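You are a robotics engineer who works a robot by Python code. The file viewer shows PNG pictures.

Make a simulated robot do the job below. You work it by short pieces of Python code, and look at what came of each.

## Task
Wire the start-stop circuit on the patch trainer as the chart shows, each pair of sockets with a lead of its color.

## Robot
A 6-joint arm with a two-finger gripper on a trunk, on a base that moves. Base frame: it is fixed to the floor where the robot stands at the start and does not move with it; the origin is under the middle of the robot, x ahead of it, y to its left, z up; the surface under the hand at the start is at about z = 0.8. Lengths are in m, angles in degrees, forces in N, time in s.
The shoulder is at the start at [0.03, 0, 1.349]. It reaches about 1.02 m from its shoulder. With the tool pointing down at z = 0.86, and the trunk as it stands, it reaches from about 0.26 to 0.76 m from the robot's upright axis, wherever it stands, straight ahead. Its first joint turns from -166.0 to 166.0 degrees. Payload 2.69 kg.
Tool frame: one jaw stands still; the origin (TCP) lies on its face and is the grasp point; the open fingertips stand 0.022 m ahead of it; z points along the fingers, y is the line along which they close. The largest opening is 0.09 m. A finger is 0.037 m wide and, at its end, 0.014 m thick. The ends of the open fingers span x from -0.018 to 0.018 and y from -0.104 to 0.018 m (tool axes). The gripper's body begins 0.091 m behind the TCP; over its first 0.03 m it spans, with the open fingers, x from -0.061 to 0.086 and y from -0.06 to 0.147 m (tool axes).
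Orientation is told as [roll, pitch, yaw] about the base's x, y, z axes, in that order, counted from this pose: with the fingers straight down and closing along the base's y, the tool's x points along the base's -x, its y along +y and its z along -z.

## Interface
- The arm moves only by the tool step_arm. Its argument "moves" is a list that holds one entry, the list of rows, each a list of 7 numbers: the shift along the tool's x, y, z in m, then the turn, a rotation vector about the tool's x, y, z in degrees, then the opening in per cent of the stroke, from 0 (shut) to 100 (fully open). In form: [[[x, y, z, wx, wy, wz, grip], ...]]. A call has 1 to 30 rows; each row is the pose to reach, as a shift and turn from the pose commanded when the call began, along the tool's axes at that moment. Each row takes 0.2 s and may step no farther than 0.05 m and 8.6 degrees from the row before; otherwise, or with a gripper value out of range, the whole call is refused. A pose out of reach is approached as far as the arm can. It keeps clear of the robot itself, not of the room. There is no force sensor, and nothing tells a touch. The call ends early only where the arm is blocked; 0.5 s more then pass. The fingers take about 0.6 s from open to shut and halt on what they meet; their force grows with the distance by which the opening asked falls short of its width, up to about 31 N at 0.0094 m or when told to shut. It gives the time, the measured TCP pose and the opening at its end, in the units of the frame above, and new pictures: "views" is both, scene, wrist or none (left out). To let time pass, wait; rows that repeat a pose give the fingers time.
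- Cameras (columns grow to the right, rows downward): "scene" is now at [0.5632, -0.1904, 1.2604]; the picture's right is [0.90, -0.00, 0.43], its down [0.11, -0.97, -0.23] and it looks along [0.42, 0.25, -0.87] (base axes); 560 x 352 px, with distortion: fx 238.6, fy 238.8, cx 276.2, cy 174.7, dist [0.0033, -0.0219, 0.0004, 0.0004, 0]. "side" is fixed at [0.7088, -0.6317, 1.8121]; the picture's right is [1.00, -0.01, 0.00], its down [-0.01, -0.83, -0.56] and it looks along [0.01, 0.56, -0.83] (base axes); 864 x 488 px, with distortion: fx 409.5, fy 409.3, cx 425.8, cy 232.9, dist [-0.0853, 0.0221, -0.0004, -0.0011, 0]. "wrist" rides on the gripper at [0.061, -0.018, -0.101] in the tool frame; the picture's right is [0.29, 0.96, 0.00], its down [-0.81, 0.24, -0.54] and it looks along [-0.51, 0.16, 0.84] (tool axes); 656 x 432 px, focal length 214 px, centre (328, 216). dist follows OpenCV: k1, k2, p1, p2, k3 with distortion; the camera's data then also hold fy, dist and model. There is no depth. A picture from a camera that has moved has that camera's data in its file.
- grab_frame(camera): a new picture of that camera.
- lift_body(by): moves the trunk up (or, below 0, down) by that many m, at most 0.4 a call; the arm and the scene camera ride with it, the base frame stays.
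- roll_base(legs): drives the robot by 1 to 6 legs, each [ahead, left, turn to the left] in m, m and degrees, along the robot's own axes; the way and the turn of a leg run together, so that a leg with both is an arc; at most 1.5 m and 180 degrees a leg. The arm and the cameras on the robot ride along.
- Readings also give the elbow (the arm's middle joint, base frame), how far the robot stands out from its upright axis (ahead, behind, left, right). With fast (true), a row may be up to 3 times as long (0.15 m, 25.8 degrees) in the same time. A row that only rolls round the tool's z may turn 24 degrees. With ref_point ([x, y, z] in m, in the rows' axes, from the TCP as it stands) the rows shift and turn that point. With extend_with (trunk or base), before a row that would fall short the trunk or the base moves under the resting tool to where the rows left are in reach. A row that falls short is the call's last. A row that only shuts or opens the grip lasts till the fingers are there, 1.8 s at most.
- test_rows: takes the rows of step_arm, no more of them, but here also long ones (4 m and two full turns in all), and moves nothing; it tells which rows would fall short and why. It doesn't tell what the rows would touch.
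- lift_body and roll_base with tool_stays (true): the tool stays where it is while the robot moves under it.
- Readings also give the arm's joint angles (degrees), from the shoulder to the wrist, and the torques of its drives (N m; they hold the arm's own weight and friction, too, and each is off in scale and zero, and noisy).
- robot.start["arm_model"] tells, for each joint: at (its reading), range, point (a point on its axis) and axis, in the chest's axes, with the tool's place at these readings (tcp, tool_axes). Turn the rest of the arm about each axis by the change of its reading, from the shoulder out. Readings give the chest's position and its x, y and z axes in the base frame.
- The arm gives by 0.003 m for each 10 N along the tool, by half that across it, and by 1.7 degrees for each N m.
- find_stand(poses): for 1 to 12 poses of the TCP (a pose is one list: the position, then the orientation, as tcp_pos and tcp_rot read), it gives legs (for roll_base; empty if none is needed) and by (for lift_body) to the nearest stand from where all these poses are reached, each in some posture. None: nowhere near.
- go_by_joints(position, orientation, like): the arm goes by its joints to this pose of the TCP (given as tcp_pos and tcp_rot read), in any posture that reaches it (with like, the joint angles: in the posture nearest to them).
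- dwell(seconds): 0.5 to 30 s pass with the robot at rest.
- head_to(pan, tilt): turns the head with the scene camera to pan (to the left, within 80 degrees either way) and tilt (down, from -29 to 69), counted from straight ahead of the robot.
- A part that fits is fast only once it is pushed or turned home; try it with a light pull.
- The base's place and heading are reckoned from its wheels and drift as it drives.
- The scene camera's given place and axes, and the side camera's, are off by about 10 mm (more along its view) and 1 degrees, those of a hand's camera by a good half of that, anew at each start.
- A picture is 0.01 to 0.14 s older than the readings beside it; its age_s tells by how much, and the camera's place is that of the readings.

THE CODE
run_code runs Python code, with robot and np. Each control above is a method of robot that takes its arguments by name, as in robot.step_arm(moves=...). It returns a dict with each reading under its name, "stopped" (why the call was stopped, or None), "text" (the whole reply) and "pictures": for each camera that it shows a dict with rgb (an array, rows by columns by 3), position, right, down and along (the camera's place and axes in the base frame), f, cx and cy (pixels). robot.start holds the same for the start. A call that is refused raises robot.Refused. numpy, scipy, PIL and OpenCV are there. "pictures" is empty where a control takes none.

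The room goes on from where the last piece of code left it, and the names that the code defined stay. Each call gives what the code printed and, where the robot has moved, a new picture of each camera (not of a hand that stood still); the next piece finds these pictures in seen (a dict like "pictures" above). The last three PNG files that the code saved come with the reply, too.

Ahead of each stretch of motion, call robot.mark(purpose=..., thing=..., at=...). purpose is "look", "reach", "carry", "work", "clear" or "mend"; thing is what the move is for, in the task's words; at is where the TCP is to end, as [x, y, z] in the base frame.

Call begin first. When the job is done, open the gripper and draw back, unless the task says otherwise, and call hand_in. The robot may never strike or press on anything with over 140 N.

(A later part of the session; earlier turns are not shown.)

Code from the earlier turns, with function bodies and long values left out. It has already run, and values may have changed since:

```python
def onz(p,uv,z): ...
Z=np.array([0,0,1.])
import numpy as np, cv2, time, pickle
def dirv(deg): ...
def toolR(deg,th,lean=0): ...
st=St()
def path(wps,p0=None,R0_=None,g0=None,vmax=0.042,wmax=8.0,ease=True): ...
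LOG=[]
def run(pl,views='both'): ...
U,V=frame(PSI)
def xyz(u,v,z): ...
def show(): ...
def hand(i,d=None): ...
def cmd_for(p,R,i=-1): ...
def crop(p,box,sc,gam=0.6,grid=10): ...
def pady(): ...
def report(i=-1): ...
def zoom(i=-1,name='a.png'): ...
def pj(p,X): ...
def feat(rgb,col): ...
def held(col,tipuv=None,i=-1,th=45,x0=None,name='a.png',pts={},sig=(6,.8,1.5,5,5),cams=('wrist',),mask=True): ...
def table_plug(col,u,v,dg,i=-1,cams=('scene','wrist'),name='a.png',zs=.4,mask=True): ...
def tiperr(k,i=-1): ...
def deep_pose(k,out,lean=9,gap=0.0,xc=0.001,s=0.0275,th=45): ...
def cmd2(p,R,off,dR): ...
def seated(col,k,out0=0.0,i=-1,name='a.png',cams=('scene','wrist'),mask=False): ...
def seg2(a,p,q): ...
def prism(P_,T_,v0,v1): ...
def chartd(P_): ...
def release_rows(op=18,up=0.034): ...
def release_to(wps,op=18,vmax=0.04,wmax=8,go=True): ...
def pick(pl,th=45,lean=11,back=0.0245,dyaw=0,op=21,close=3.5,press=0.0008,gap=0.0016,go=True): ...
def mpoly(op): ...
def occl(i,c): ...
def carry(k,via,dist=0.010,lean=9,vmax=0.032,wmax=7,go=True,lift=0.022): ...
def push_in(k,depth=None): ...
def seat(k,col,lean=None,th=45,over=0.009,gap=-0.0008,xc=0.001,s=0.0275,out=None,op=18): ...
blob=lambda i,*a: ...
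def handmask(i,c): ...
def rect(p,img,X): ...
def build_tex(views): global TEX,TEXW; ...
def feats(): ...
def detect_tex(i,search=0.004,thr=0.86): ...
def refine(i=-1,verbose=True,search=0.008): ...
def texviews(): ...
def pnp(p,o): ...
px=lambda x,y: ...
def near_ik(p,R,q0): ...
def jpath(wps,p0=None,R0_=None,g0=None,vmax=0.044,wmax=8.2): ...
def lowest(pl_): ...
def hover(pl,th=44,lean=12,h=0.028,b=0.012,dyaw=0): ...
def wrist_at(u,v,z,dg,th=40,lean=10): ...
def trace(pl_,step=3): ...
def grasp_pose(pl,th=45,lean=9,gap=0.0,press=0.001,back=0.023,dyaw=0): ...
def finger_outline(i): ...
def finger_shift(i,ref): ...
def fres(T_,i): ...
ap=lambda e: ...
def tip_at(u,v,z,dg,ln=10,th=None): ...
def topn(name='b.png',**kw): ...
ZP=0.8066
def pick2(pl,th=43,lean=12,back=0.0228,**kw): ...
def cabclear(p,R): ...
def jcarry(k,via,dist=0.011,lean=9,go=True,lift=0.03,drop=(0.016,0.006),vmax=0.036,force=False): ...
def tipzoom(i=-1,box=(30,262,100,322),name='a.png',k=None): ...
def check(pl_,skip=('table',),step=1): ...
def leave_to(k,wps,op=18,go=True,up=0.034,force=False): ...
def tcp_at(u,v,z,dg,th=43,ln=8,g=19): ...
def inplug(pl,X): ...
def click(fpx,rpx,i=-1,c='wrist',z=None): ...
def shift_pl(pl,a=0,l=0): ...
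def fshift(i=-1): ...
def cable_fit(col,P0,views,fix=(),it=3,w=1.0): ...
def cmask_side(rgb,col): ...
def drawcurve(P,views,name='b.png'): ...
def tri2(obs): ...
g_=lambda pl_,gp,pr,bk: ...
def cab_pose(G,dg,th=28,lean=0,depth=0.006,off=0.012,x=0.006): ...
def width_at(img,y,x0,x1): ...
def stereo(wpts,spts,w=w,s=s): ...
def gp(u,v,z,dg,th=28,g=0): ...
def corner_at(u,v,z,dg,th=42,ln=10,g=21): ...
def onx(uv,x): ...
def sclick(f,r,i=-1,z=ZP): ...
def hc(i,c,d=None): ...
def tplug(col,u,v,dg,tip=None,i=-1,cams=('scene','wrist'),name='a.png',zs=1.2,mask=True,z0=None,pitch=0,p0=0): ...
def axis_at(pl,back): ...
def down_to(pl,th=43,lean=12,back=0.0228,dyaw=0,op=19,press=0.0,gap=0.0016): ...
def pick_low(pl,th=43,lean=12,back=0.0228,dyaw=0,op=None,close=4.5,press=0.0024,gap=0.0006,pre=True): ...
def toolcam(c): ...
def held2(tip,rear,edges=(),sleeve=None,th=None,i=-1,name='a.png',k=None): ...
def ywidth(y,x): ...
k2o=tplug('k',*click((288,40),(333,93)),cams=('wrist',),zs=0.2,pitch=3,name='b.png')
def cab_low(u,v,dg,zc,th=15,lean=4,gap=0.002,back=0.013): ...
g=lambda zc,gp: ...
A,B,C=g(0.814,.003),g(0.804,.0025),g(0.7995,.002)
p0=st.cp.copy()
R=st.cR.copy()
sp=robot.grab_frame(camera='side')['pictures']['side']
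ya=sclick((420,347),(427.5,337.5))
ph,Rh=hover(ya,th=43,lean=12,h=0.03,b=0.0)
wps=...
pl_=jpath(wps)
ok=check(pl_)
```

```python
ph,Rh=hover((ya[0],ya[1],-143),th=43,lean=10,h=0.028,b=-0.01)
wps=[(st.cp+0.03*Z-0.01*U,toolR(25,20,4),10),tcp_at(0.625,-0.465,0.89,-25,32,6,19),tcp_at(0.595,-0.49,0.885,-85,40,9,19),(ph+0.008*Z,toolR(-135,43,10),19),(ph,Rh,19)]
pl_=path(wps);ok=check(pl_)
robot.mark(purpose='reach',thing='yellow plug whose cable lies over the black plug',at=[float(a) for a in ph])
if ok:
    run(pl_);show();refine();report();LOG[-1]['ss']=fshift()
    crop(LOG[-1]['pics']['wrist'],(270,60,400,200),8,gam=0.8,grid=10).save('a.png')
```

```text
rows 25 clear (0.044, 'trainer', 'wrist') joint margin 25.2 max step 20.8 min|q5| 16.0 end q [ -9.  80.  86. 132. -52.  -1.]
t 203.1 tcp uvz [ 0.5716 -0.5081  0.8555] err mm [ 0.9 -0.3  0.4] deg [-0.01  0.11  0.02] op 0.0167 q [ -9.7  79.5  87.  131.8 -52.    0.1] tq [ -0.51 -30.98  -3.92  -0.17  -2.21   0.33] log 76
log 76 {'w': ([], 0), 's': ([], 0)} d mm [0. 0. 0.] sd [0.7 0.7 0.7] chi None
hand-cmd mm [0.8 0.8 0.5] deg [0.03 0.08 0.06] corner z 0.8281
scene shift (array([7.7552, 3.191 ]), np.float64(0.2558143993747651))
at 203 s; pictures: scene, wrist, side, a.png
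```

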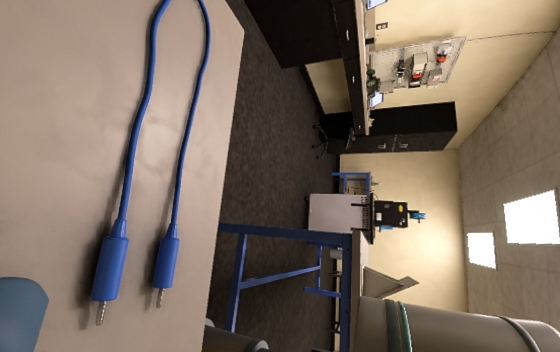

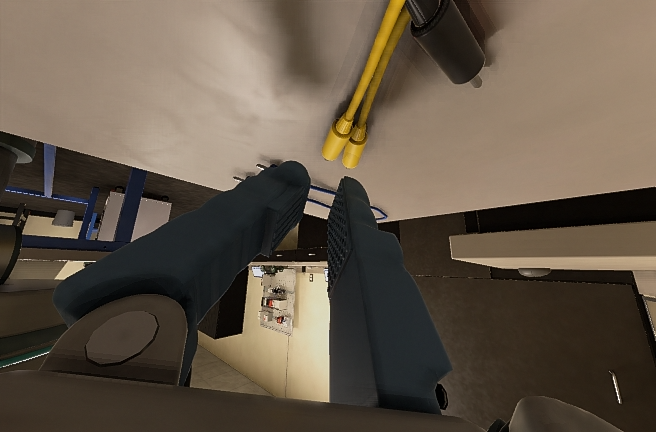

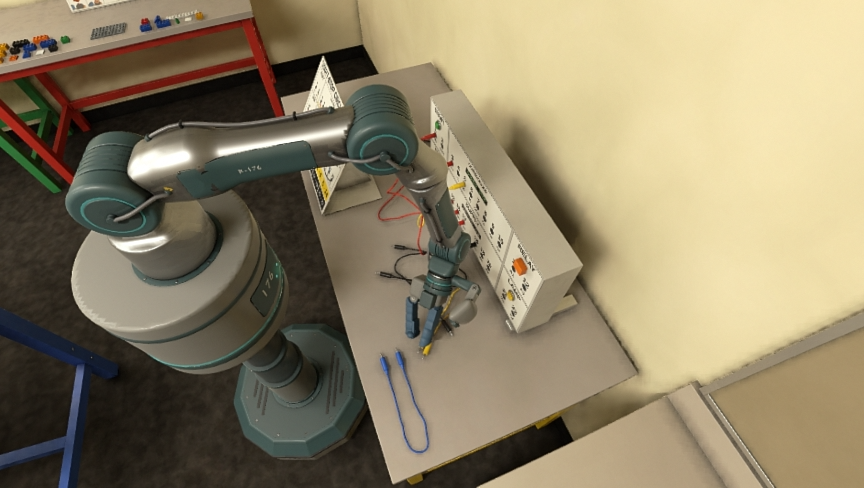

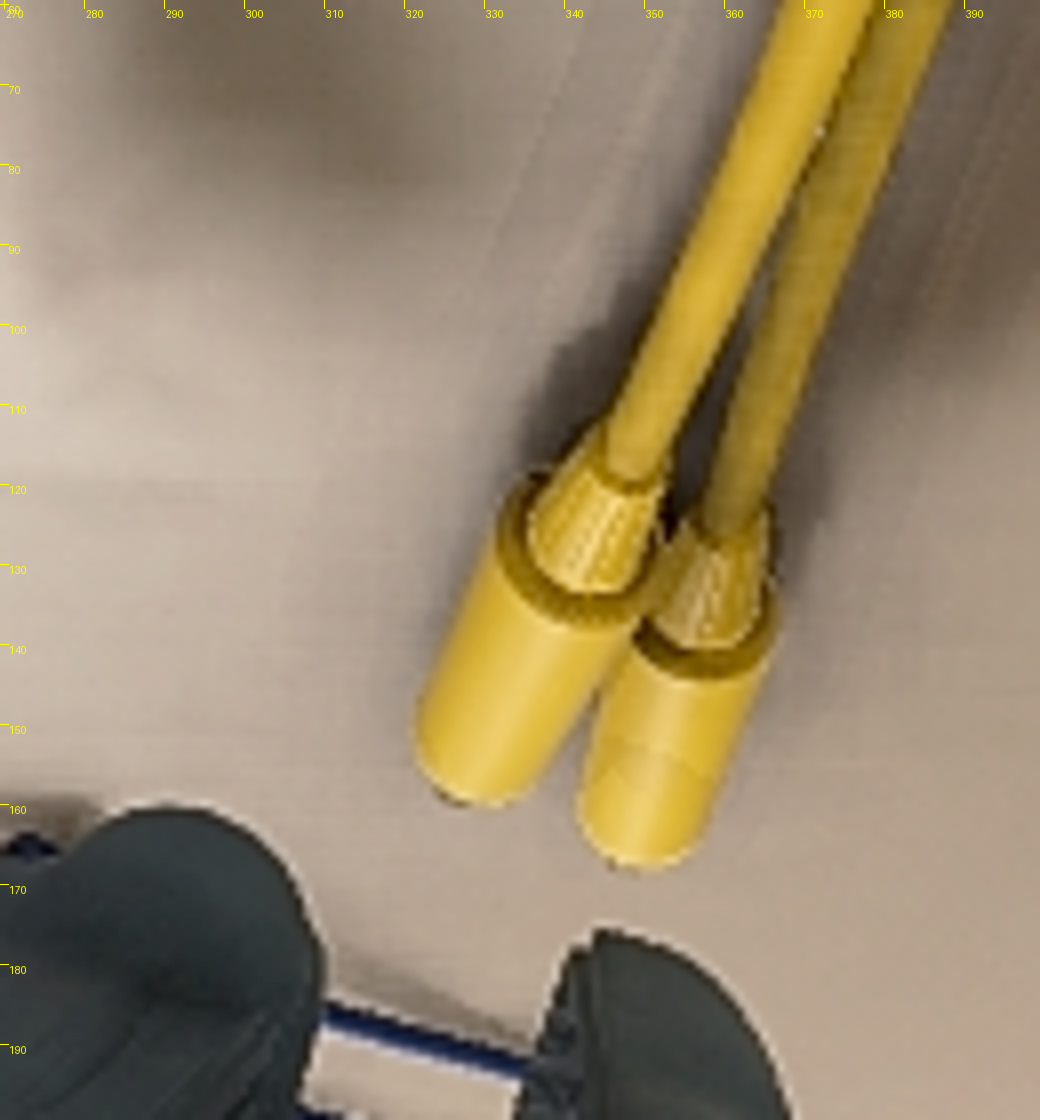

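```python
ya=tplug('y',*click((329.5,152),(342,127.5)),cams=('wrist',),zs=0.05,mask=False,name='a.png')
yb=tplug('y',*click((349.5,160.3),(357.3,135.5)),cams=('wrist',),zs=0.05,mask=False,name='b.png')
f=xyz(yb[0],yb[1],ZP)
for s_ in(-.014,0,.015,.031,.043): print(s_,inplug(ya,f-s_*dirv(yb[2])))
```

```text
click len 0.0284
  edges {'wrist': 61} median px 0.12 sd [0.2 0.2 0.3 0.1 0.1]
plug u,v,dir,z,pitch [   0.5594   -0.5175 -145.3621    0.8066   -0.0021] moved [ 0.2  0.1  0.4 -0.  -0. ]
click len 0.0316
  edges {'wrist': 64} median px 0.14 sd [0.2 0.2 0.3 0.1 0. ]
plug u,v,dir,z,pitch [   0.5633   -0.5368 -134.0586    0.8066   -0.0013] moved [ 0.1 -0.5  0.4 -0.  -0. ]
-0.014 [21.5 20.8  6.6]
0 [ 7.7 18.   6.6]
0.015 [-7.  15.1  6.6]
0.031 [-22.7  12.    6.6]
0.043 [-34.4   9.6   6.6]
at 203 s; pictures: a.png, b.png
```

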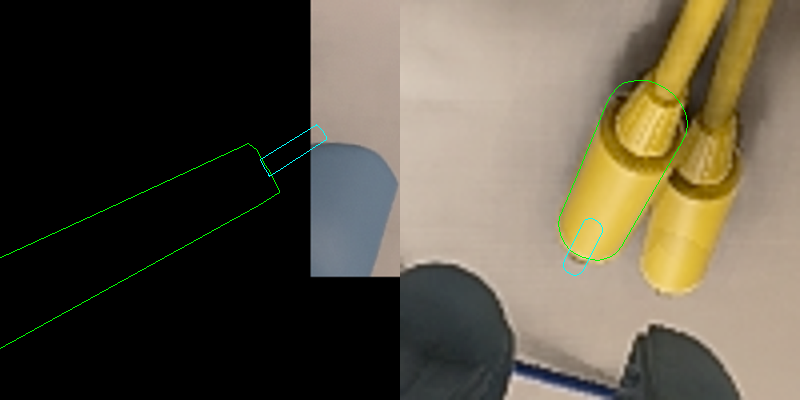

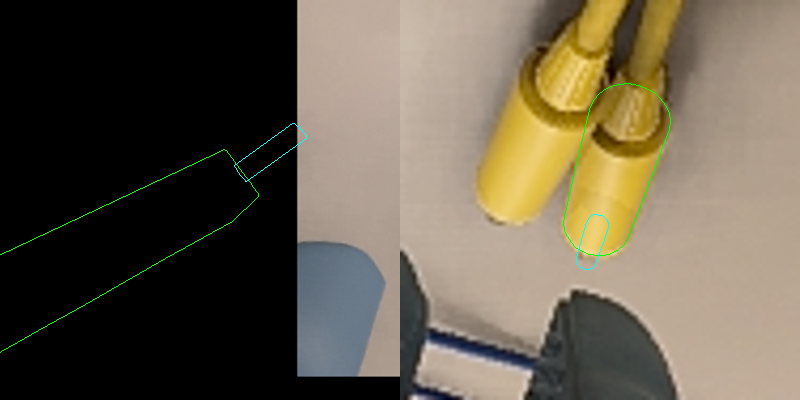

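```python
def rel(pl,al,le,z,th=43,lean=0,dyaw=0):
    R=toolR(pl[2]+dyaw,th,lean);d=dirv(pl[2]);l=np.cross(Z,d)
    return cmd_for(xyz(pl[0],pl[1],z)+al*1e-3*d+le*1e-3*l-R@np.array([.018,pady(),.022]),R)
W=[(12.5,3.5,.818,2,34),(12.5,3.5,.8048,1,40),(10,8,.8012,0,42),(4,18,.8008,0,42),(-5,26,.8008,0,42),(-14,18,.802,2,36),(-22.8,10.5,.8035,7,26)]
rows=path([(*rel(ya,*W[0][:3],lean=W[0][3]),W[0][4])],vmax=0.02,wmax=6)+[(*rel(ya,*w_[:3],lean=w_[3]),w_[4]) for w_ in [(12.5,3.5,.81,1,40),W[1],W[1]]+W[2:]]
ok=check(rows)
robot.mark(purpose='reach',thing='yellow plug, parted from its twin',at=[float(a) for a in rows[-1][0]])
if ok:
    run(rows);show();refine();report();zoom()
    ya=tplug('y',*ya[:3],cams=('wrist',),zs=0.05,mask=False,name='b.png')
```

```text
rows 11 clear (0.015, 'trainer', 'wrist') joint margin 22.1 max step 8.2 min|q5| 52.0 end q [ -9.  84.  78. 138. -55.  -7.]
t 205.8 tcp uvz [ 0.5824 -0.5093  0.8306] err mm [ 1.  -1.3 -0.2] deg [ 0.03 -0.03  0.01] op 0.0237 q [ -8.7  84.   78.9 137.5 -54.8  -6.3] tq [ -0.32 -32.67  -4.64  -0.16  -1.97   0.35] log 77
log 77 {'w': ([], 0), 's': ([], 0)} d mm [0. 0. 0.] sd [0.7 0.7 0.7] chi None
hand-cmd mm [ 1.3 -0.1 -0. ] deg [-0.01 -0.   -0.03] corner z 0.803
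  edges {'wrist': 4} median px 0.13 sd [2.7 3.3 2.2 0.1 0. ]
plug u,v,dir,z,pitch [   0.5656   -0.512  -145.0136    0.8066    0.    ] moved [ 6.2  5.5  0.3 -0.   0. ]
at 206 s; pictures: scene, wrist, side, a.png, b.png
```

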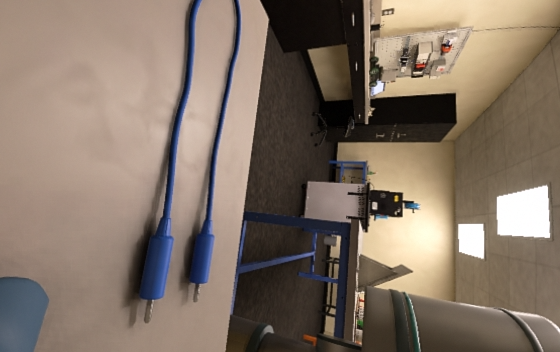

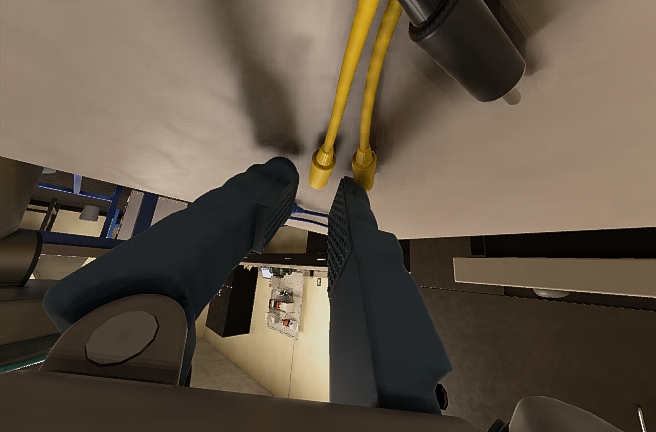

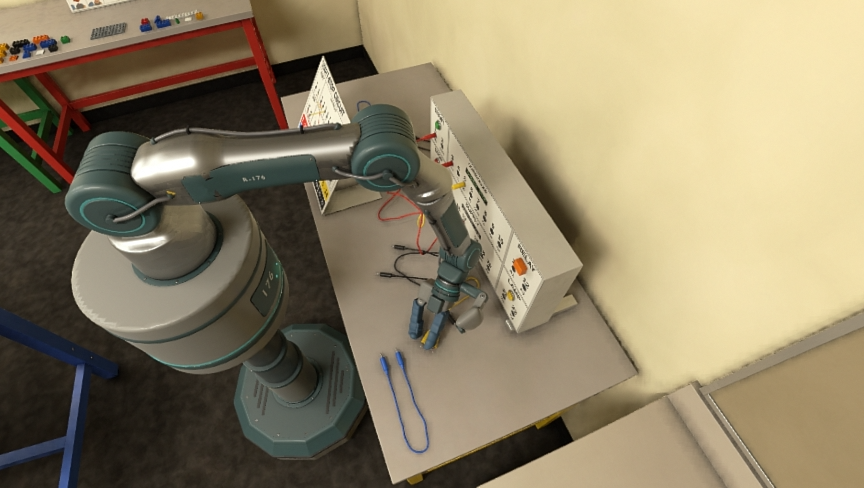

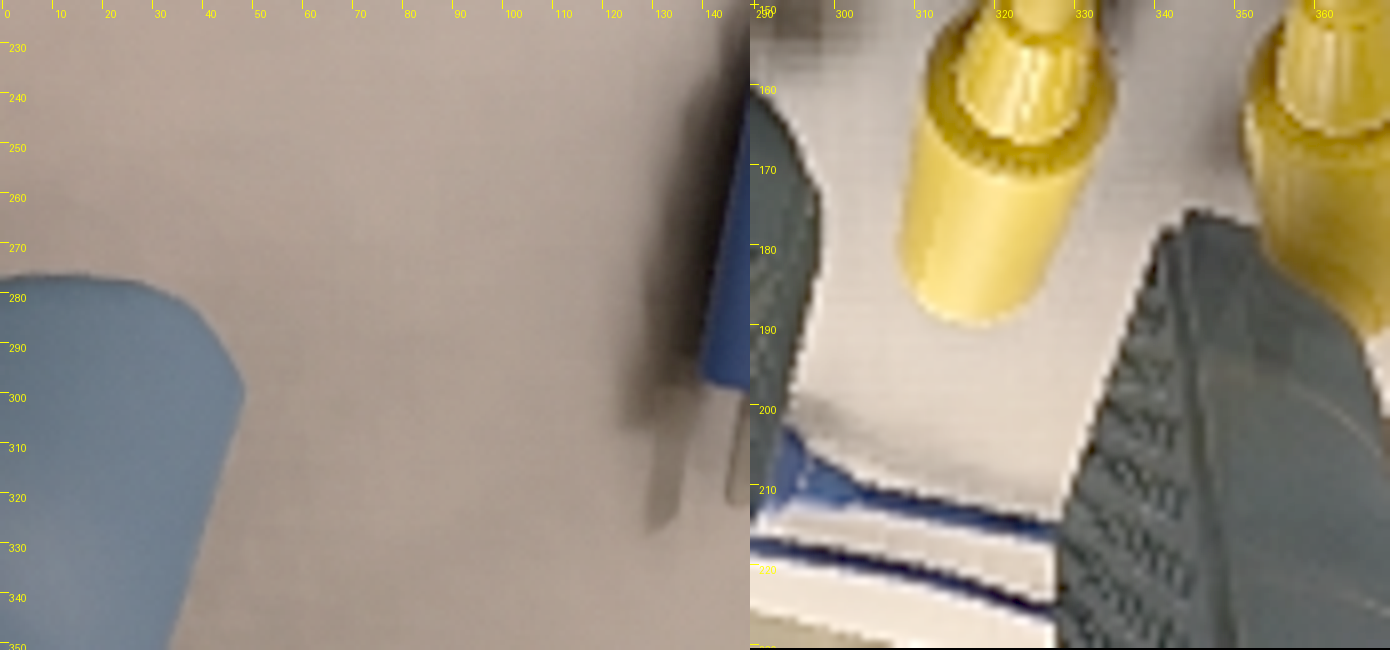

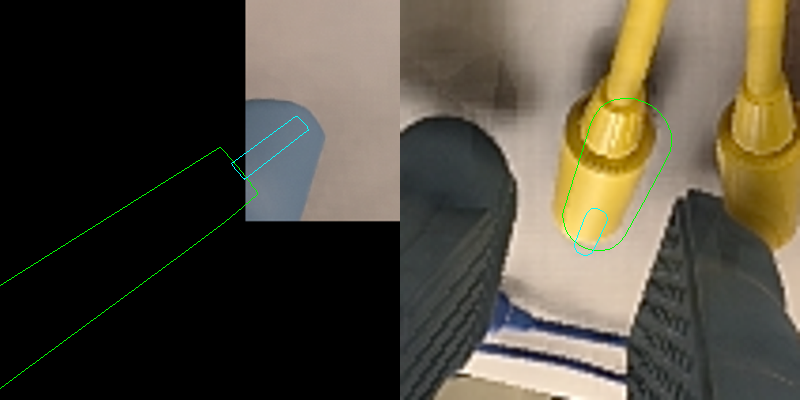

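```python
ya=tplug('y',*click((317.5,180.5),(323,160)),cams=('wrist',),zs=0.05,mask=False,name='b.png')
yb=click((364,181),(363.5,160))
f=xyz(yb[0],yb[1],ZP)
for s_ in(-.014,0,.015,.031,.043): print(s_,inplug(ya,f-s_*dirv(yb[2])))
hp,hR=hand(77);print('corner',inplug(ya,hp+hR@np.array([.018,pady(),.022])))
```

```text
click len 0.0278
  edges {'wrist': 72} median px 0.38 sd [0.2 0.2 0.2 0.1 0.1]
plug u,v,dir,z,pitch [   0.5672   -0.5084 -142.7789    0.8066   -0.0216] moved [-1.  -0.8 -0.2  0.  -0. ]
click len 0.0265
-0.014 [ 3.3 33.2  6.6]
0 [-9.9 28.7  6.6]
0.015 [-24.1  23.9   6.6]
0.031 [-39.3  18.7   6.6]
0.043 [-50.6  14.9   6.6]
corner [-10.4  15.1   3. ]
at 206 s; pictures: b.png
```

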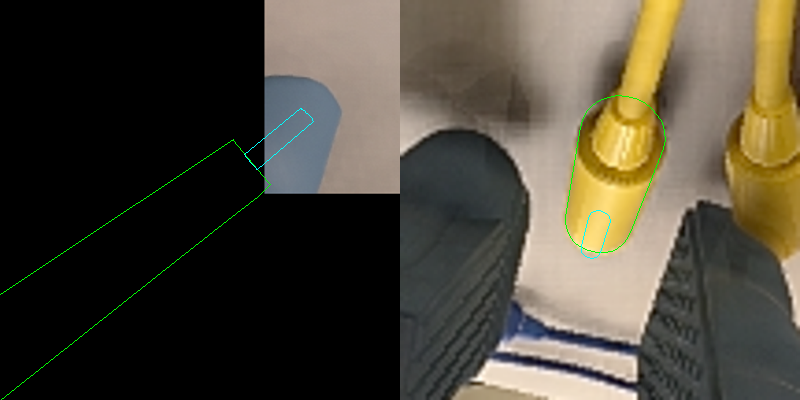

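```python
robot.mark(purpose='reach',thing='yellow plug whose cable lies over the black plug',at=[float(a) for a in grasp_pose(ya[:4],43,12)[0]])
pick_low(ya,th=43,lean=12,back=0.0165,dyaw=0,op=19,press=0.0027)
```

```text
rows 4 clear (0.017, 'table', 'mfin') joint margin 32.5 max step 8.3 min|q5| 53.0 end q [-11.  84.  81. 132. -53.   2.]
t 207.4 tcp uvz [ 0.5806 -0.4982  0.8257] err mm [ 0.  -0.9  0.6] deg [-0.08  0.14 -0.03] op 0.009 q [-11.3  83.9  82.2 131.4 -52.5   2.5] tq [ -0.53 -30.33  -4.57   0.02  -1.89   0.32] log 78
log 78 {'w': ([], 0), 's': ([], 0)} d mm [0. 0. 0.] sd [0.7 0.7 0.7] chi None
hand-cmd mm [ 0.2 -0.5  1.4] deg [ 0.01  0.09 -0.03] corner z 0.7994
at 207 s; pictures: scene, wrist, side, a.png
```

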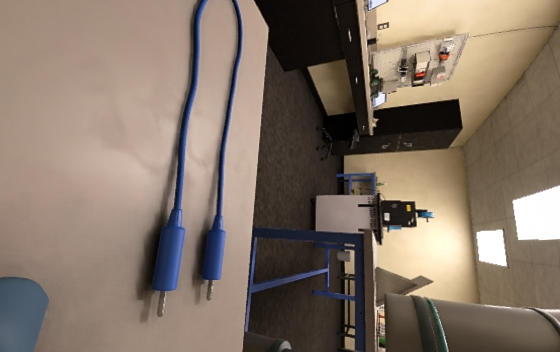

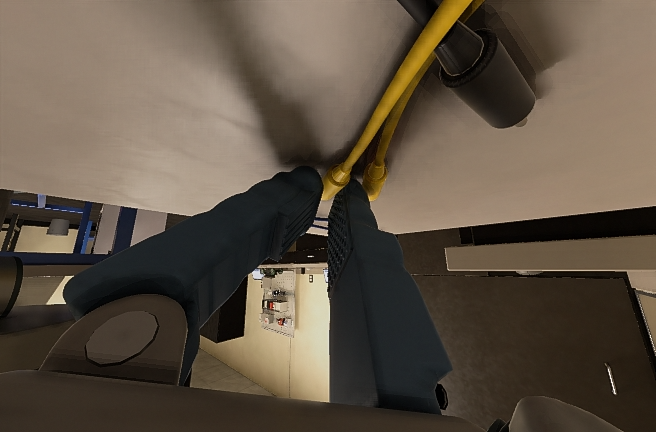

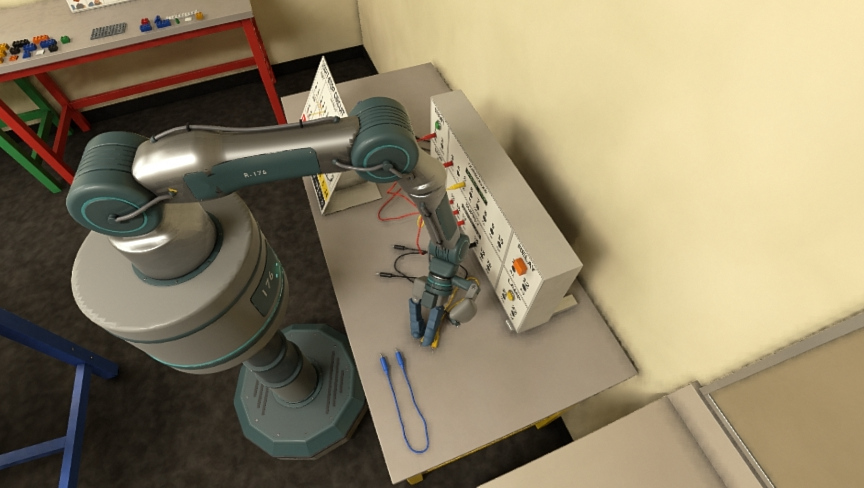

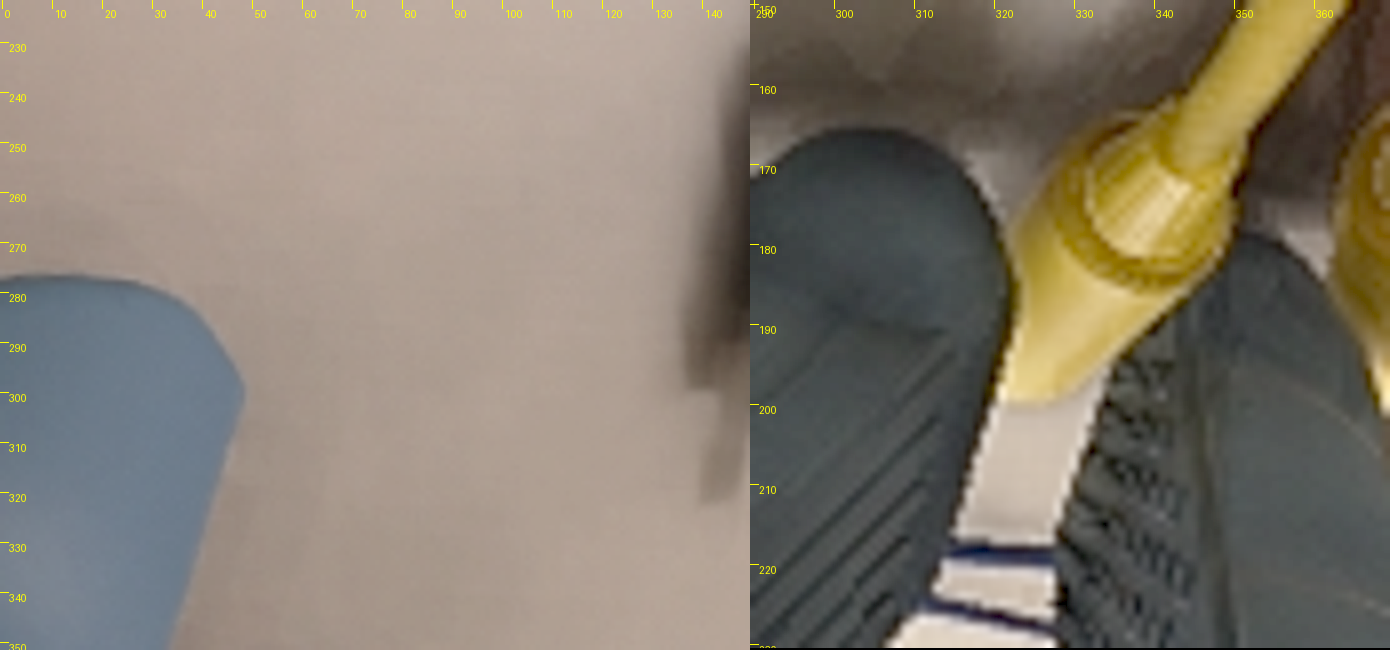

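```python
def gpose(u,v,dg,dz=0.0,g=None,back=0.0165): 
    p,R=grasp_pose((u,v,dg),th=43,lean=12,gap=0,press=0.0005-dz,back=back);return p,R,st.g if g is None else g
P=gpose(0.655,-0.675,-96)
pl1=jpath([(st.cp+0.035*Z,st.cR,st.g),gpose(0.58,-0.57,-128,0.07),gpose(0.635,-0.655,-104,0.05),gpose(0.655,-0.675,-96,0.014),P],vmax=0.036)
ph,Rh=hover(k2o,th=43,lean=12,h=0.03,b=0.008)
pl2=[(P[0],P[1],20),(P[0]+0.012*Z+0.001*P[1][:,1],P[1],20)]
pl2+=path([(P[0]+0.045*Z+0.02*V,P[1],19),(ph+0.025*Z-0.03*V,toolR(-86,43,12),19),(ph,Rh,19)],p0=pl2[-1][0],R0_=P[1],g0=20)
ok=check(pl1+pl2)
if ok:
    robot.mark(purpose='mend',thing='yellow plug, lifted off the black lead and laid aside',at=[float(a) for a in P[0]])
    run(pl1+pl2[:1],views='none')
    robot.mark(purpose='reach',thing='second black plug of the lead 7-18',at=[float(a) for a in ph])
    run(pl2[1:]);show();refine();report();LOG[-1]['ss']=fshift();topn()
    crop(LOG[-1]['pics']['wrist'],(230,40,430,220),6,gam=0.55,grid=20).save('a.png')
```

```text
rows 19 clear (0.019, 'table', 'mfin') joint margin 32.3 max step 9.6 min|q5| 39.0 end q [-16.  77. 106.  63. -46.  21.]
t 212.7 tcp uvz [ 0.6407 -0.4704  0.8579] err mm [ 1.5 -1.5  1.1] deg [-0.16  0.01  0.11] op 0.0174 q [-16.8  76.5 106.8  62.6 -46.   21.6] tq [ -0.35 -30.05  -1.99   0.23  -2.17   0.28] log 79
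log 79 {'w': ([12, 21, 22], 9), 's': ([], 0)} d mm [-1.   0.7  0.3] sd [0.35 0.23 0.27] chi 0.38
hand-cmd mm [0.3 0.1 1.2] deg [-0.26  0.    0.07] corner z 0.8308
scene shift (array([2.9359, 4.8782]), np.float64(0.11624026585648511))
at 213 s; pictures: scene, wrist, side, b.png, a.png
```

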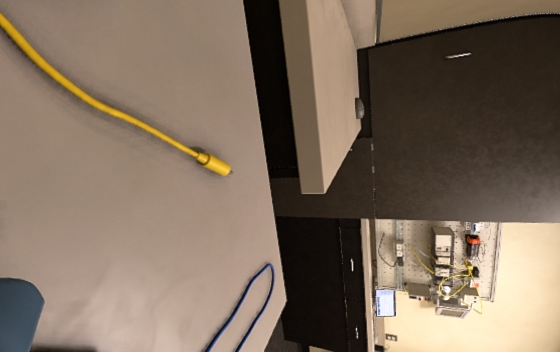

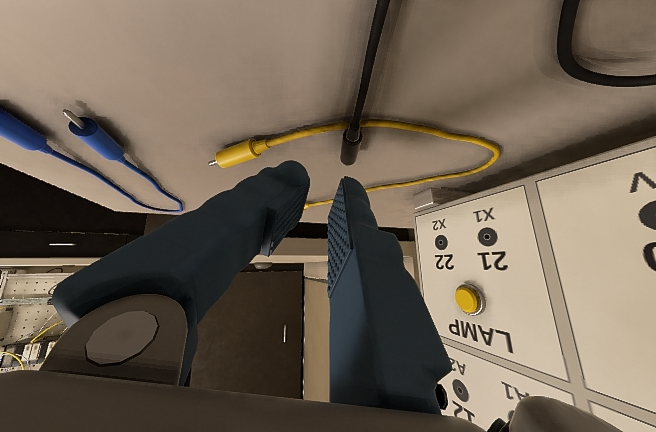

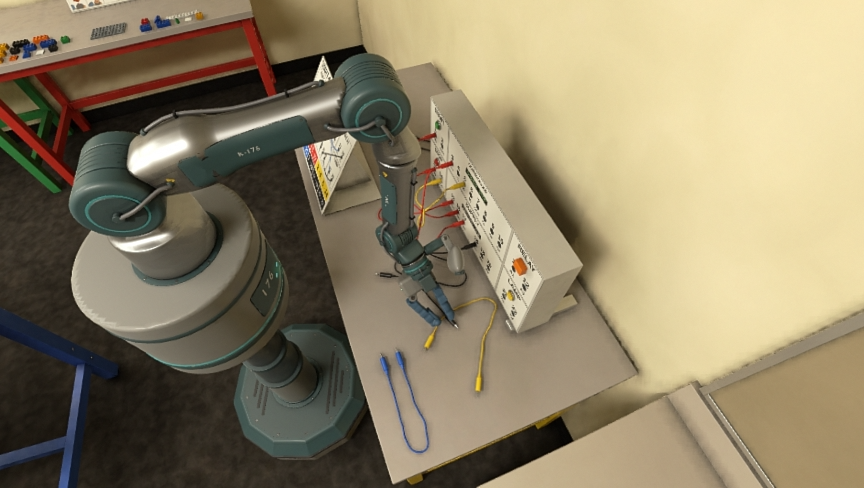

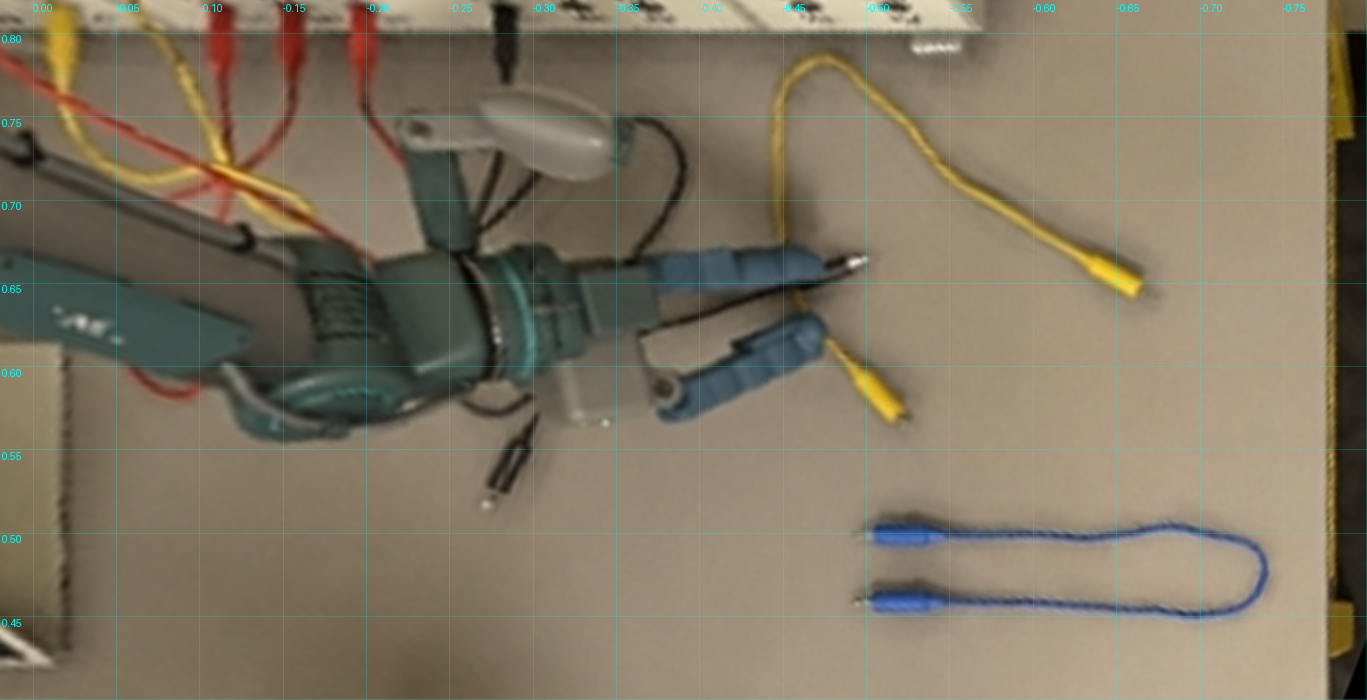

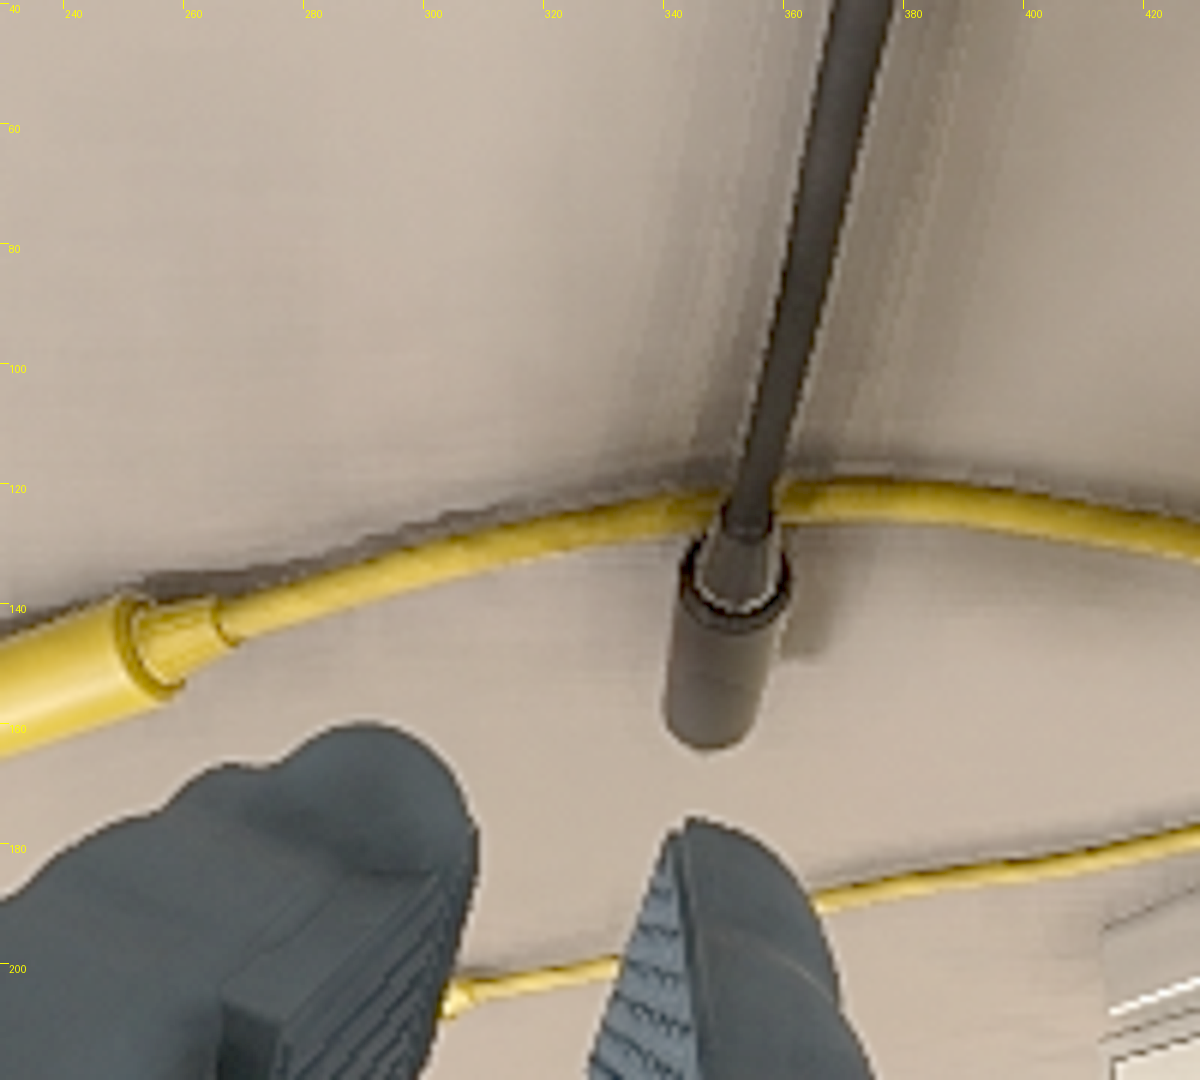

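```python
k2o=tplug('k',*click((347.8,157),(352,136)),cams=('wrist',),zs=0.1,pitch=3,name='b.png')
w=hc(79,'wrist')
for uv in[(400,124),(370,123),(335,125.5),(310,130)]: print('yellow',inplug(k2o,onz(w,uv,0.802)))
```

```text
click len 0.0274
  edges {'wrist': 73} median px 0.11 sd [0.2 0.3 0.3 0.1 0.7]
plug u,v,dir,z,pitch [  0.6624  -0.492  -69.4709   0.8066  -3.0335] moved [ 0.3 -0.9  0.7 -0.  -3. ]
yellow [-33.5  30.    2. ]
yellow [-34.8  11.    2. ]
yellow [-32.9 -10.6   2. ]
yellow [-28.7 -26.6   2. ]
at 213 s; pictures: b.png
```

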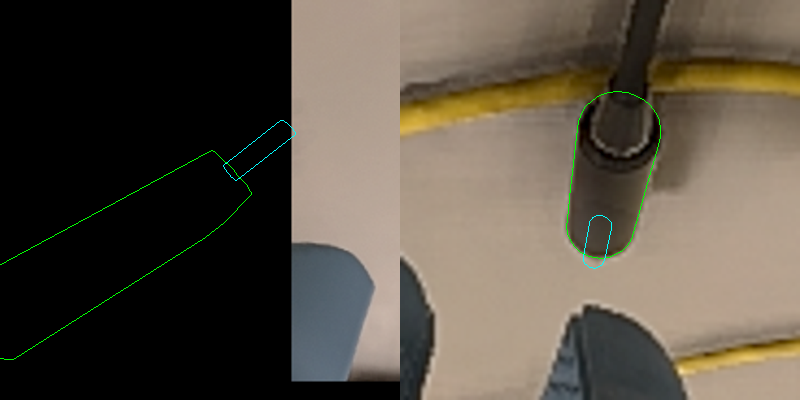

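```python
k2o=tplug('k',*k2o[:3],cams=('wrist',),zs=0.1,pitch=3,p0=-6,name=None)
down_to(k2o,th=41,back=0.0225,press=-0.0035,op=19)
LOG[-1]['ss']=fshift()
k2o=tplug('k',*k2o[:3],cams=('wrist',),zs=0.1,pitch=3,p0=k2o[4],name='b.png')
```

```text
edges {'wrist': 72} median px 0.11 sd [0.2 0.3 0.3 0.1 0.7]
plug u,v,dir,z,pitch [  0.6623  -0.4919 -69.4402   0.8066  -3.3505] moved [-0.   0.1  0.  -0.   2.6]
rows 5 clear (0.024, 'table', 'mfin') joint margin 38.6 max step 6.6 min|q5| 45.0 end q [-13.  79. 106.  45. -46.  24.]
t 214.6 tcp uvz [ 0.655  -0.4704  0.8318] err mm [ 1.3 -0.3  0.3] deg [-0.15  0.05  0.1 ] op 0.0174 q [-13.3  79.2 106.4  44.8 -46.3  24.1] tq [ -0.04 -28.31  -2.86   0.12  -2.09   0.34] log 80
log 80 {'w': ([21, 20], 7), 's': ([], 0)} d mm [-0.6  0.   0. ] sd [0.29 0.2  0.22] chi 0.39
hand-cmd mm [ 0.3 -0.   0.5] deg [-0.22  0.02  0.14] corner z 0.8047
scene shift (array([1.9747, 4.3701]), np.float64(0.14693642858622136))
  edges {'wrist': 71} median px 0.11 sd [0.2 0.4 0.4 0.1 0.7]
plug u,v,dir,z,pitch [  0.6625  -0.4938 -71.0171   0.8066  -2.4289] moved [ 0.1 -1.9 -1.6 -0.   0.9]
at 215 s; pictures: scene, wrist, side, a.png, b.png
```

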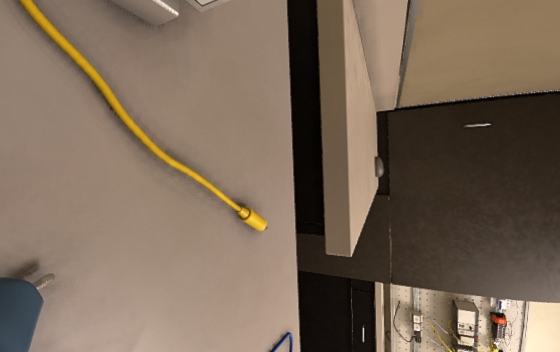

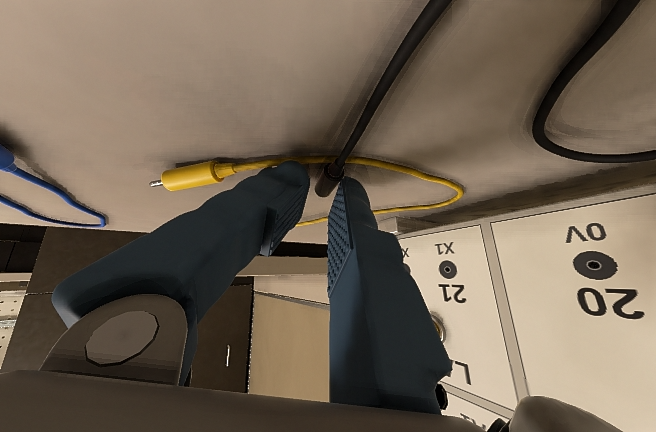

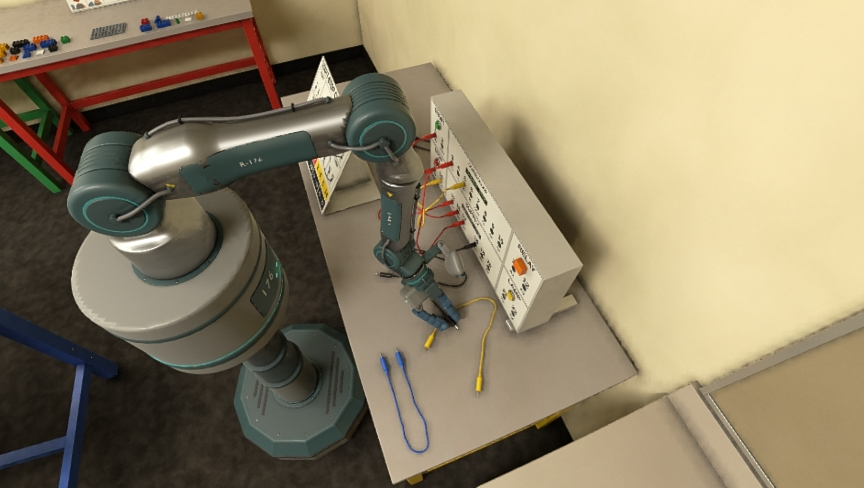

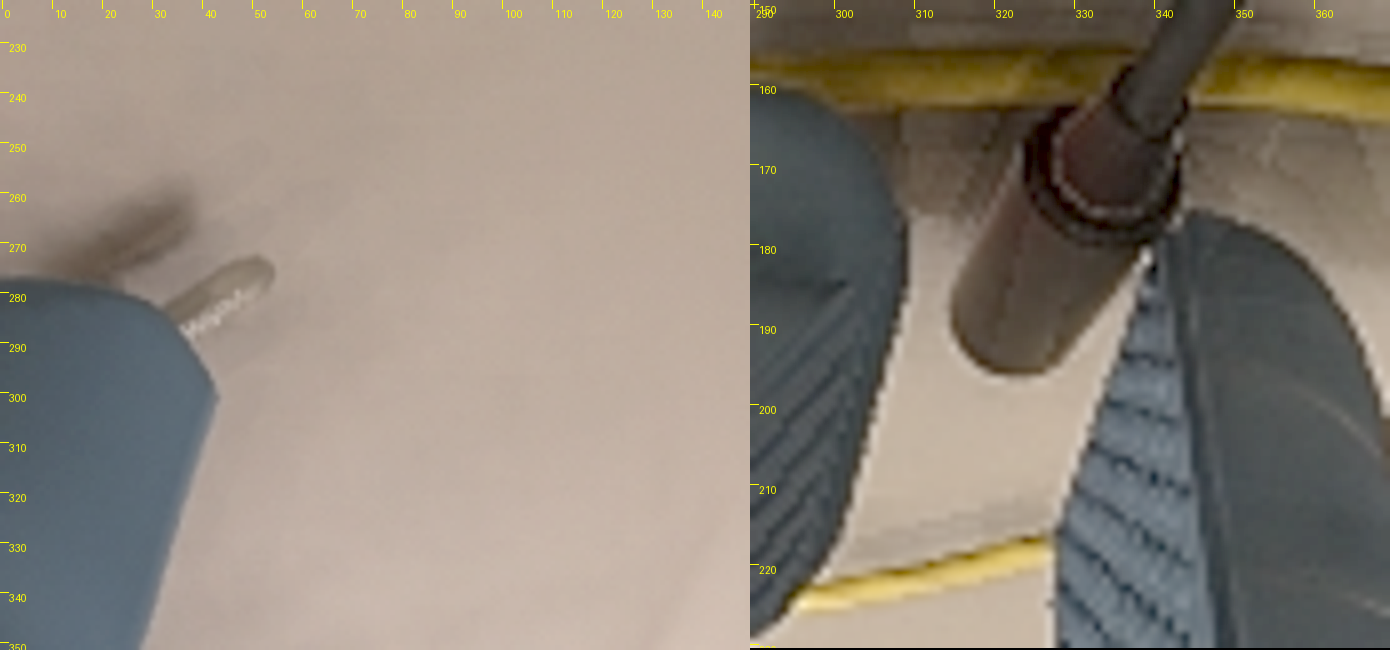

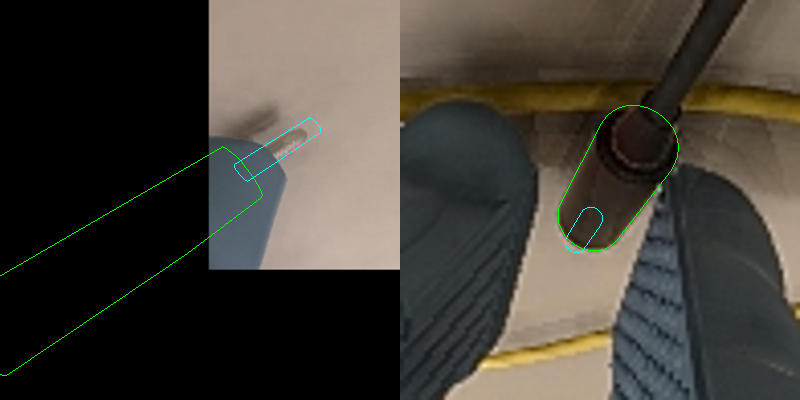

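```python
pick_low(k2o,th=41,back=0.0236,press=0.0030,pre=False)
crop(LOG[-1]['pics']['wrist'],(310,156,356,206),16,gam=0.45,grid=5).save('c.png');sh=fshift()
```

```text
rows 3 clear (0.018, 'table', 'mfin') joint margin 37.7 max step 2.3 min|q5| 45.0 end q [-13.  80. 104.  47. -45.  23.]
t 216.1 tcp uvz [ 0.6543 -0.4708  0.8261] err mm [-0.1 -0.2  0.8] deg [-0.1   0.06  0.35] op 0.0089 q [-13.7  80.  105.1  47.  -45.8  23.6] tq [ -0.6  -29.37  -2.94   0.49  -2.17   0.32] log 81
log 81 {'w': ([21, 20], 7), 's': ([], 0)} d mm [-0.3 -0.7 -0.5] sd [0.27 0.21 0.23] chi 0.4
hand-cmd mm [-0.6  0.1  0.7] deg [-0.2   0.14  0.34] corner z 0.7987
scene shift (array([2.2072, 4.438 ]), np.float64(0.1363494003558665))
at 216 s; pictures: scene, wrist, side, a.png, c.png
```

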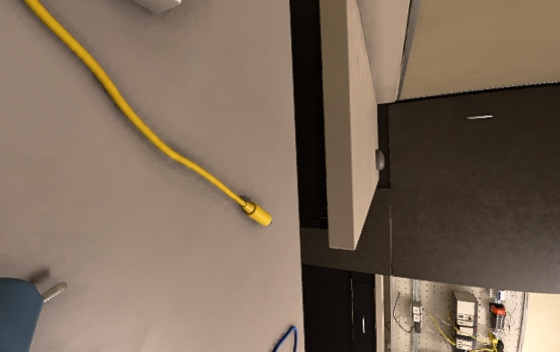

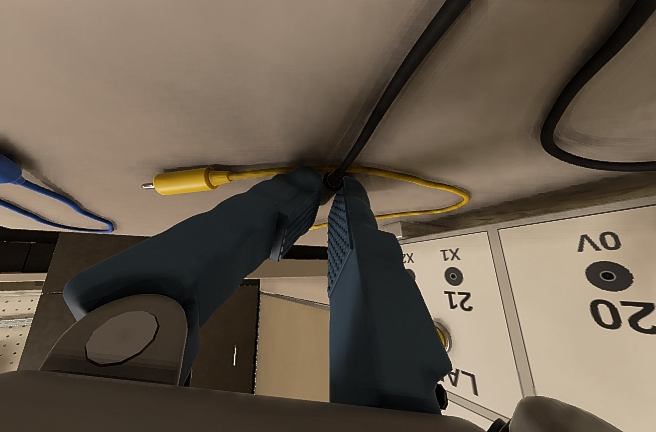

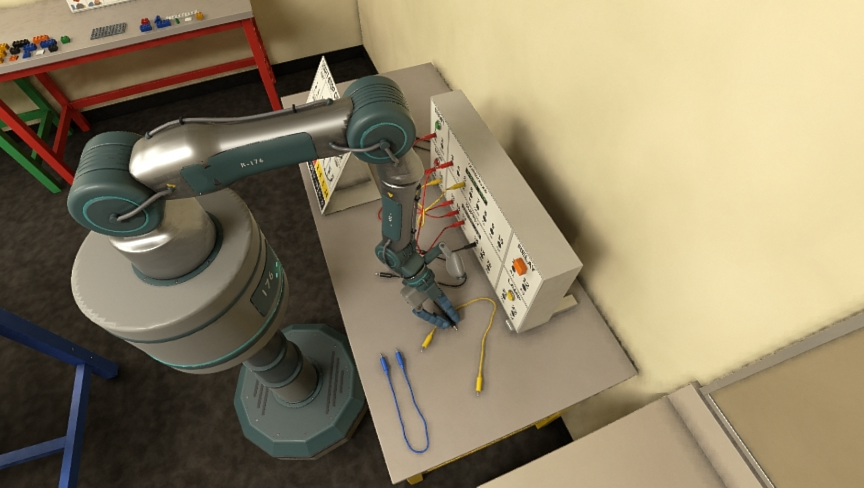

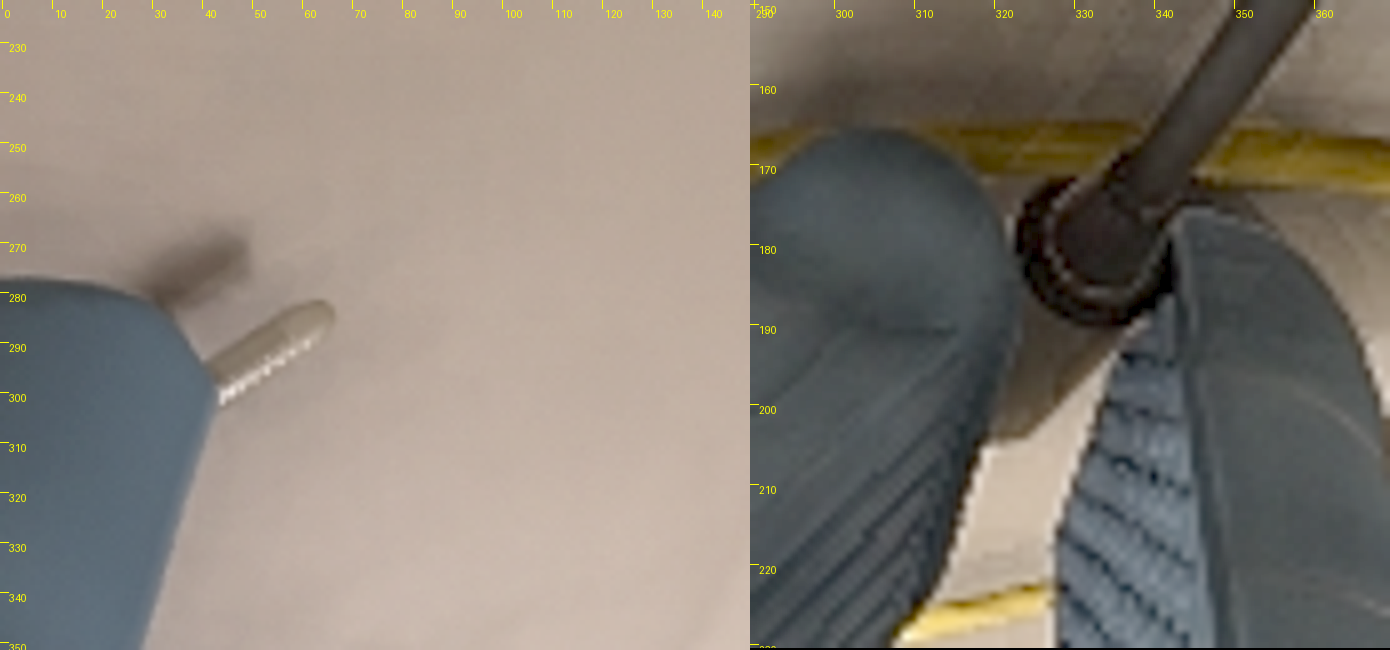

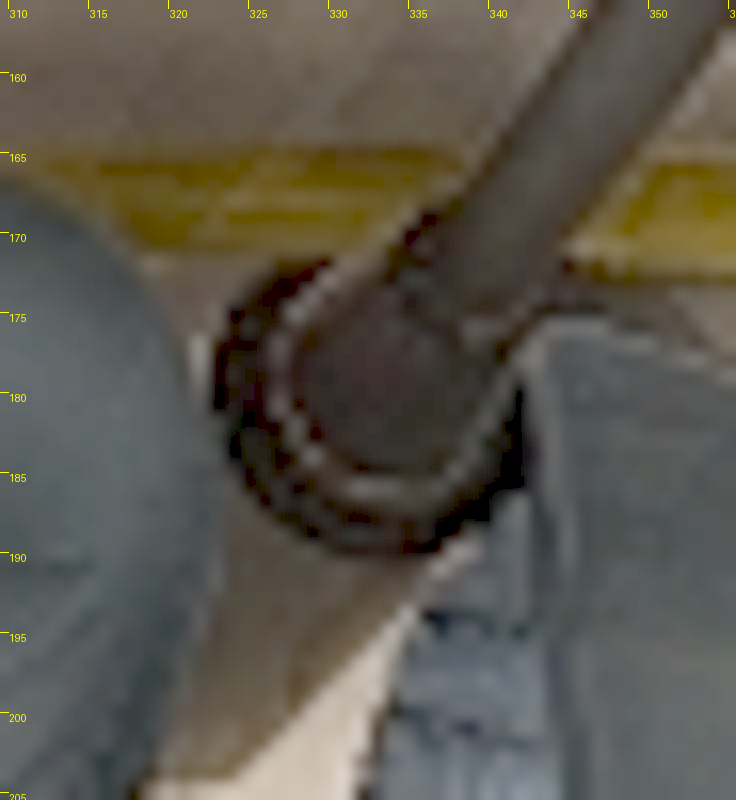

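```python
held2(np.array([66,283.3])-sh,(332.7,180.3),[(326,202.2),(334,194.3)],(339.5,171.5),th=43,name=None)
via=[tip_at(0.675,-0.45,0.92,-52,11),tip_at(0.725,-0.35,1.015,-15,9)]
pl_=jcarry(7,via,lean=8,go=False,lift=0.03);print(lowest(pl_),min(cabclear(p,R) for p,R,g in pl_))
robot.mark(purpose='carry',thing='black plug to socket 7',at=[float(a) for a in pl_[-1][0]])
pl_=jcarry(7,via,lean=8,go=True,lift=0.03);sh=fshift();topn()
crop(LOG[-1]['pics']['wrist'],(310,156,356,206),14,gam=0.45,grid=5).save('c.png')
```

```text
held x [-1.   0.2  4.4  0.3 -4.1] sd [0.2 0.1 0.2 0.4 0.4] res [-0.  -0.   0.1  0.1  0.2  0.1 -0.3  0.7] room 0.0101 dir [ 0.267 -0.963 -0.045]
rows 13 clear (0.035, 'table', 'mfin') joint margin 16.4 max step 8.5 min|q5| 37.0 end q [-14.  53. 120. -21. -37.  15.]
0.81 (0.065, 'y1', 'ffin')
rows 13 clear (0.035, 'table', 'mfin') joint margin 16.4 max step 8.5 min|q5| 37.0 end q [-14.  53. 120. -21. -37.  15.]
t 219.3 tcp uvz [ 0.7456 -0.293   1.0261] err mm [-0.2  0.6  2.5] deg [-0.15  0.06  0.04] op 0.0089 q [-14.7  52.3 121.1 -20.3 -37.7  14.6] tq [ -0.32 -27.58  -4.75   0.12  -2.17   0.35] log 82
log 82 {'w': ([2, 4, 9, 10, 19, 20], 30), 's': ([6, 7, 8], 12)} d mm [ 0.  -0.6 -1.2] sd [0.05 0.04 0.06] chi 0.49
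hand-cmd mm [-0.3  0.2  0.9] deg [-0.15  0.05  0.12] corner z 0.9967
scene shift (array([-0.2107, -0.1773]), np.float64(0.15069644741677446))
at 219 s; pictures: scene, wrist, side, a.png, b.png, c.png
```

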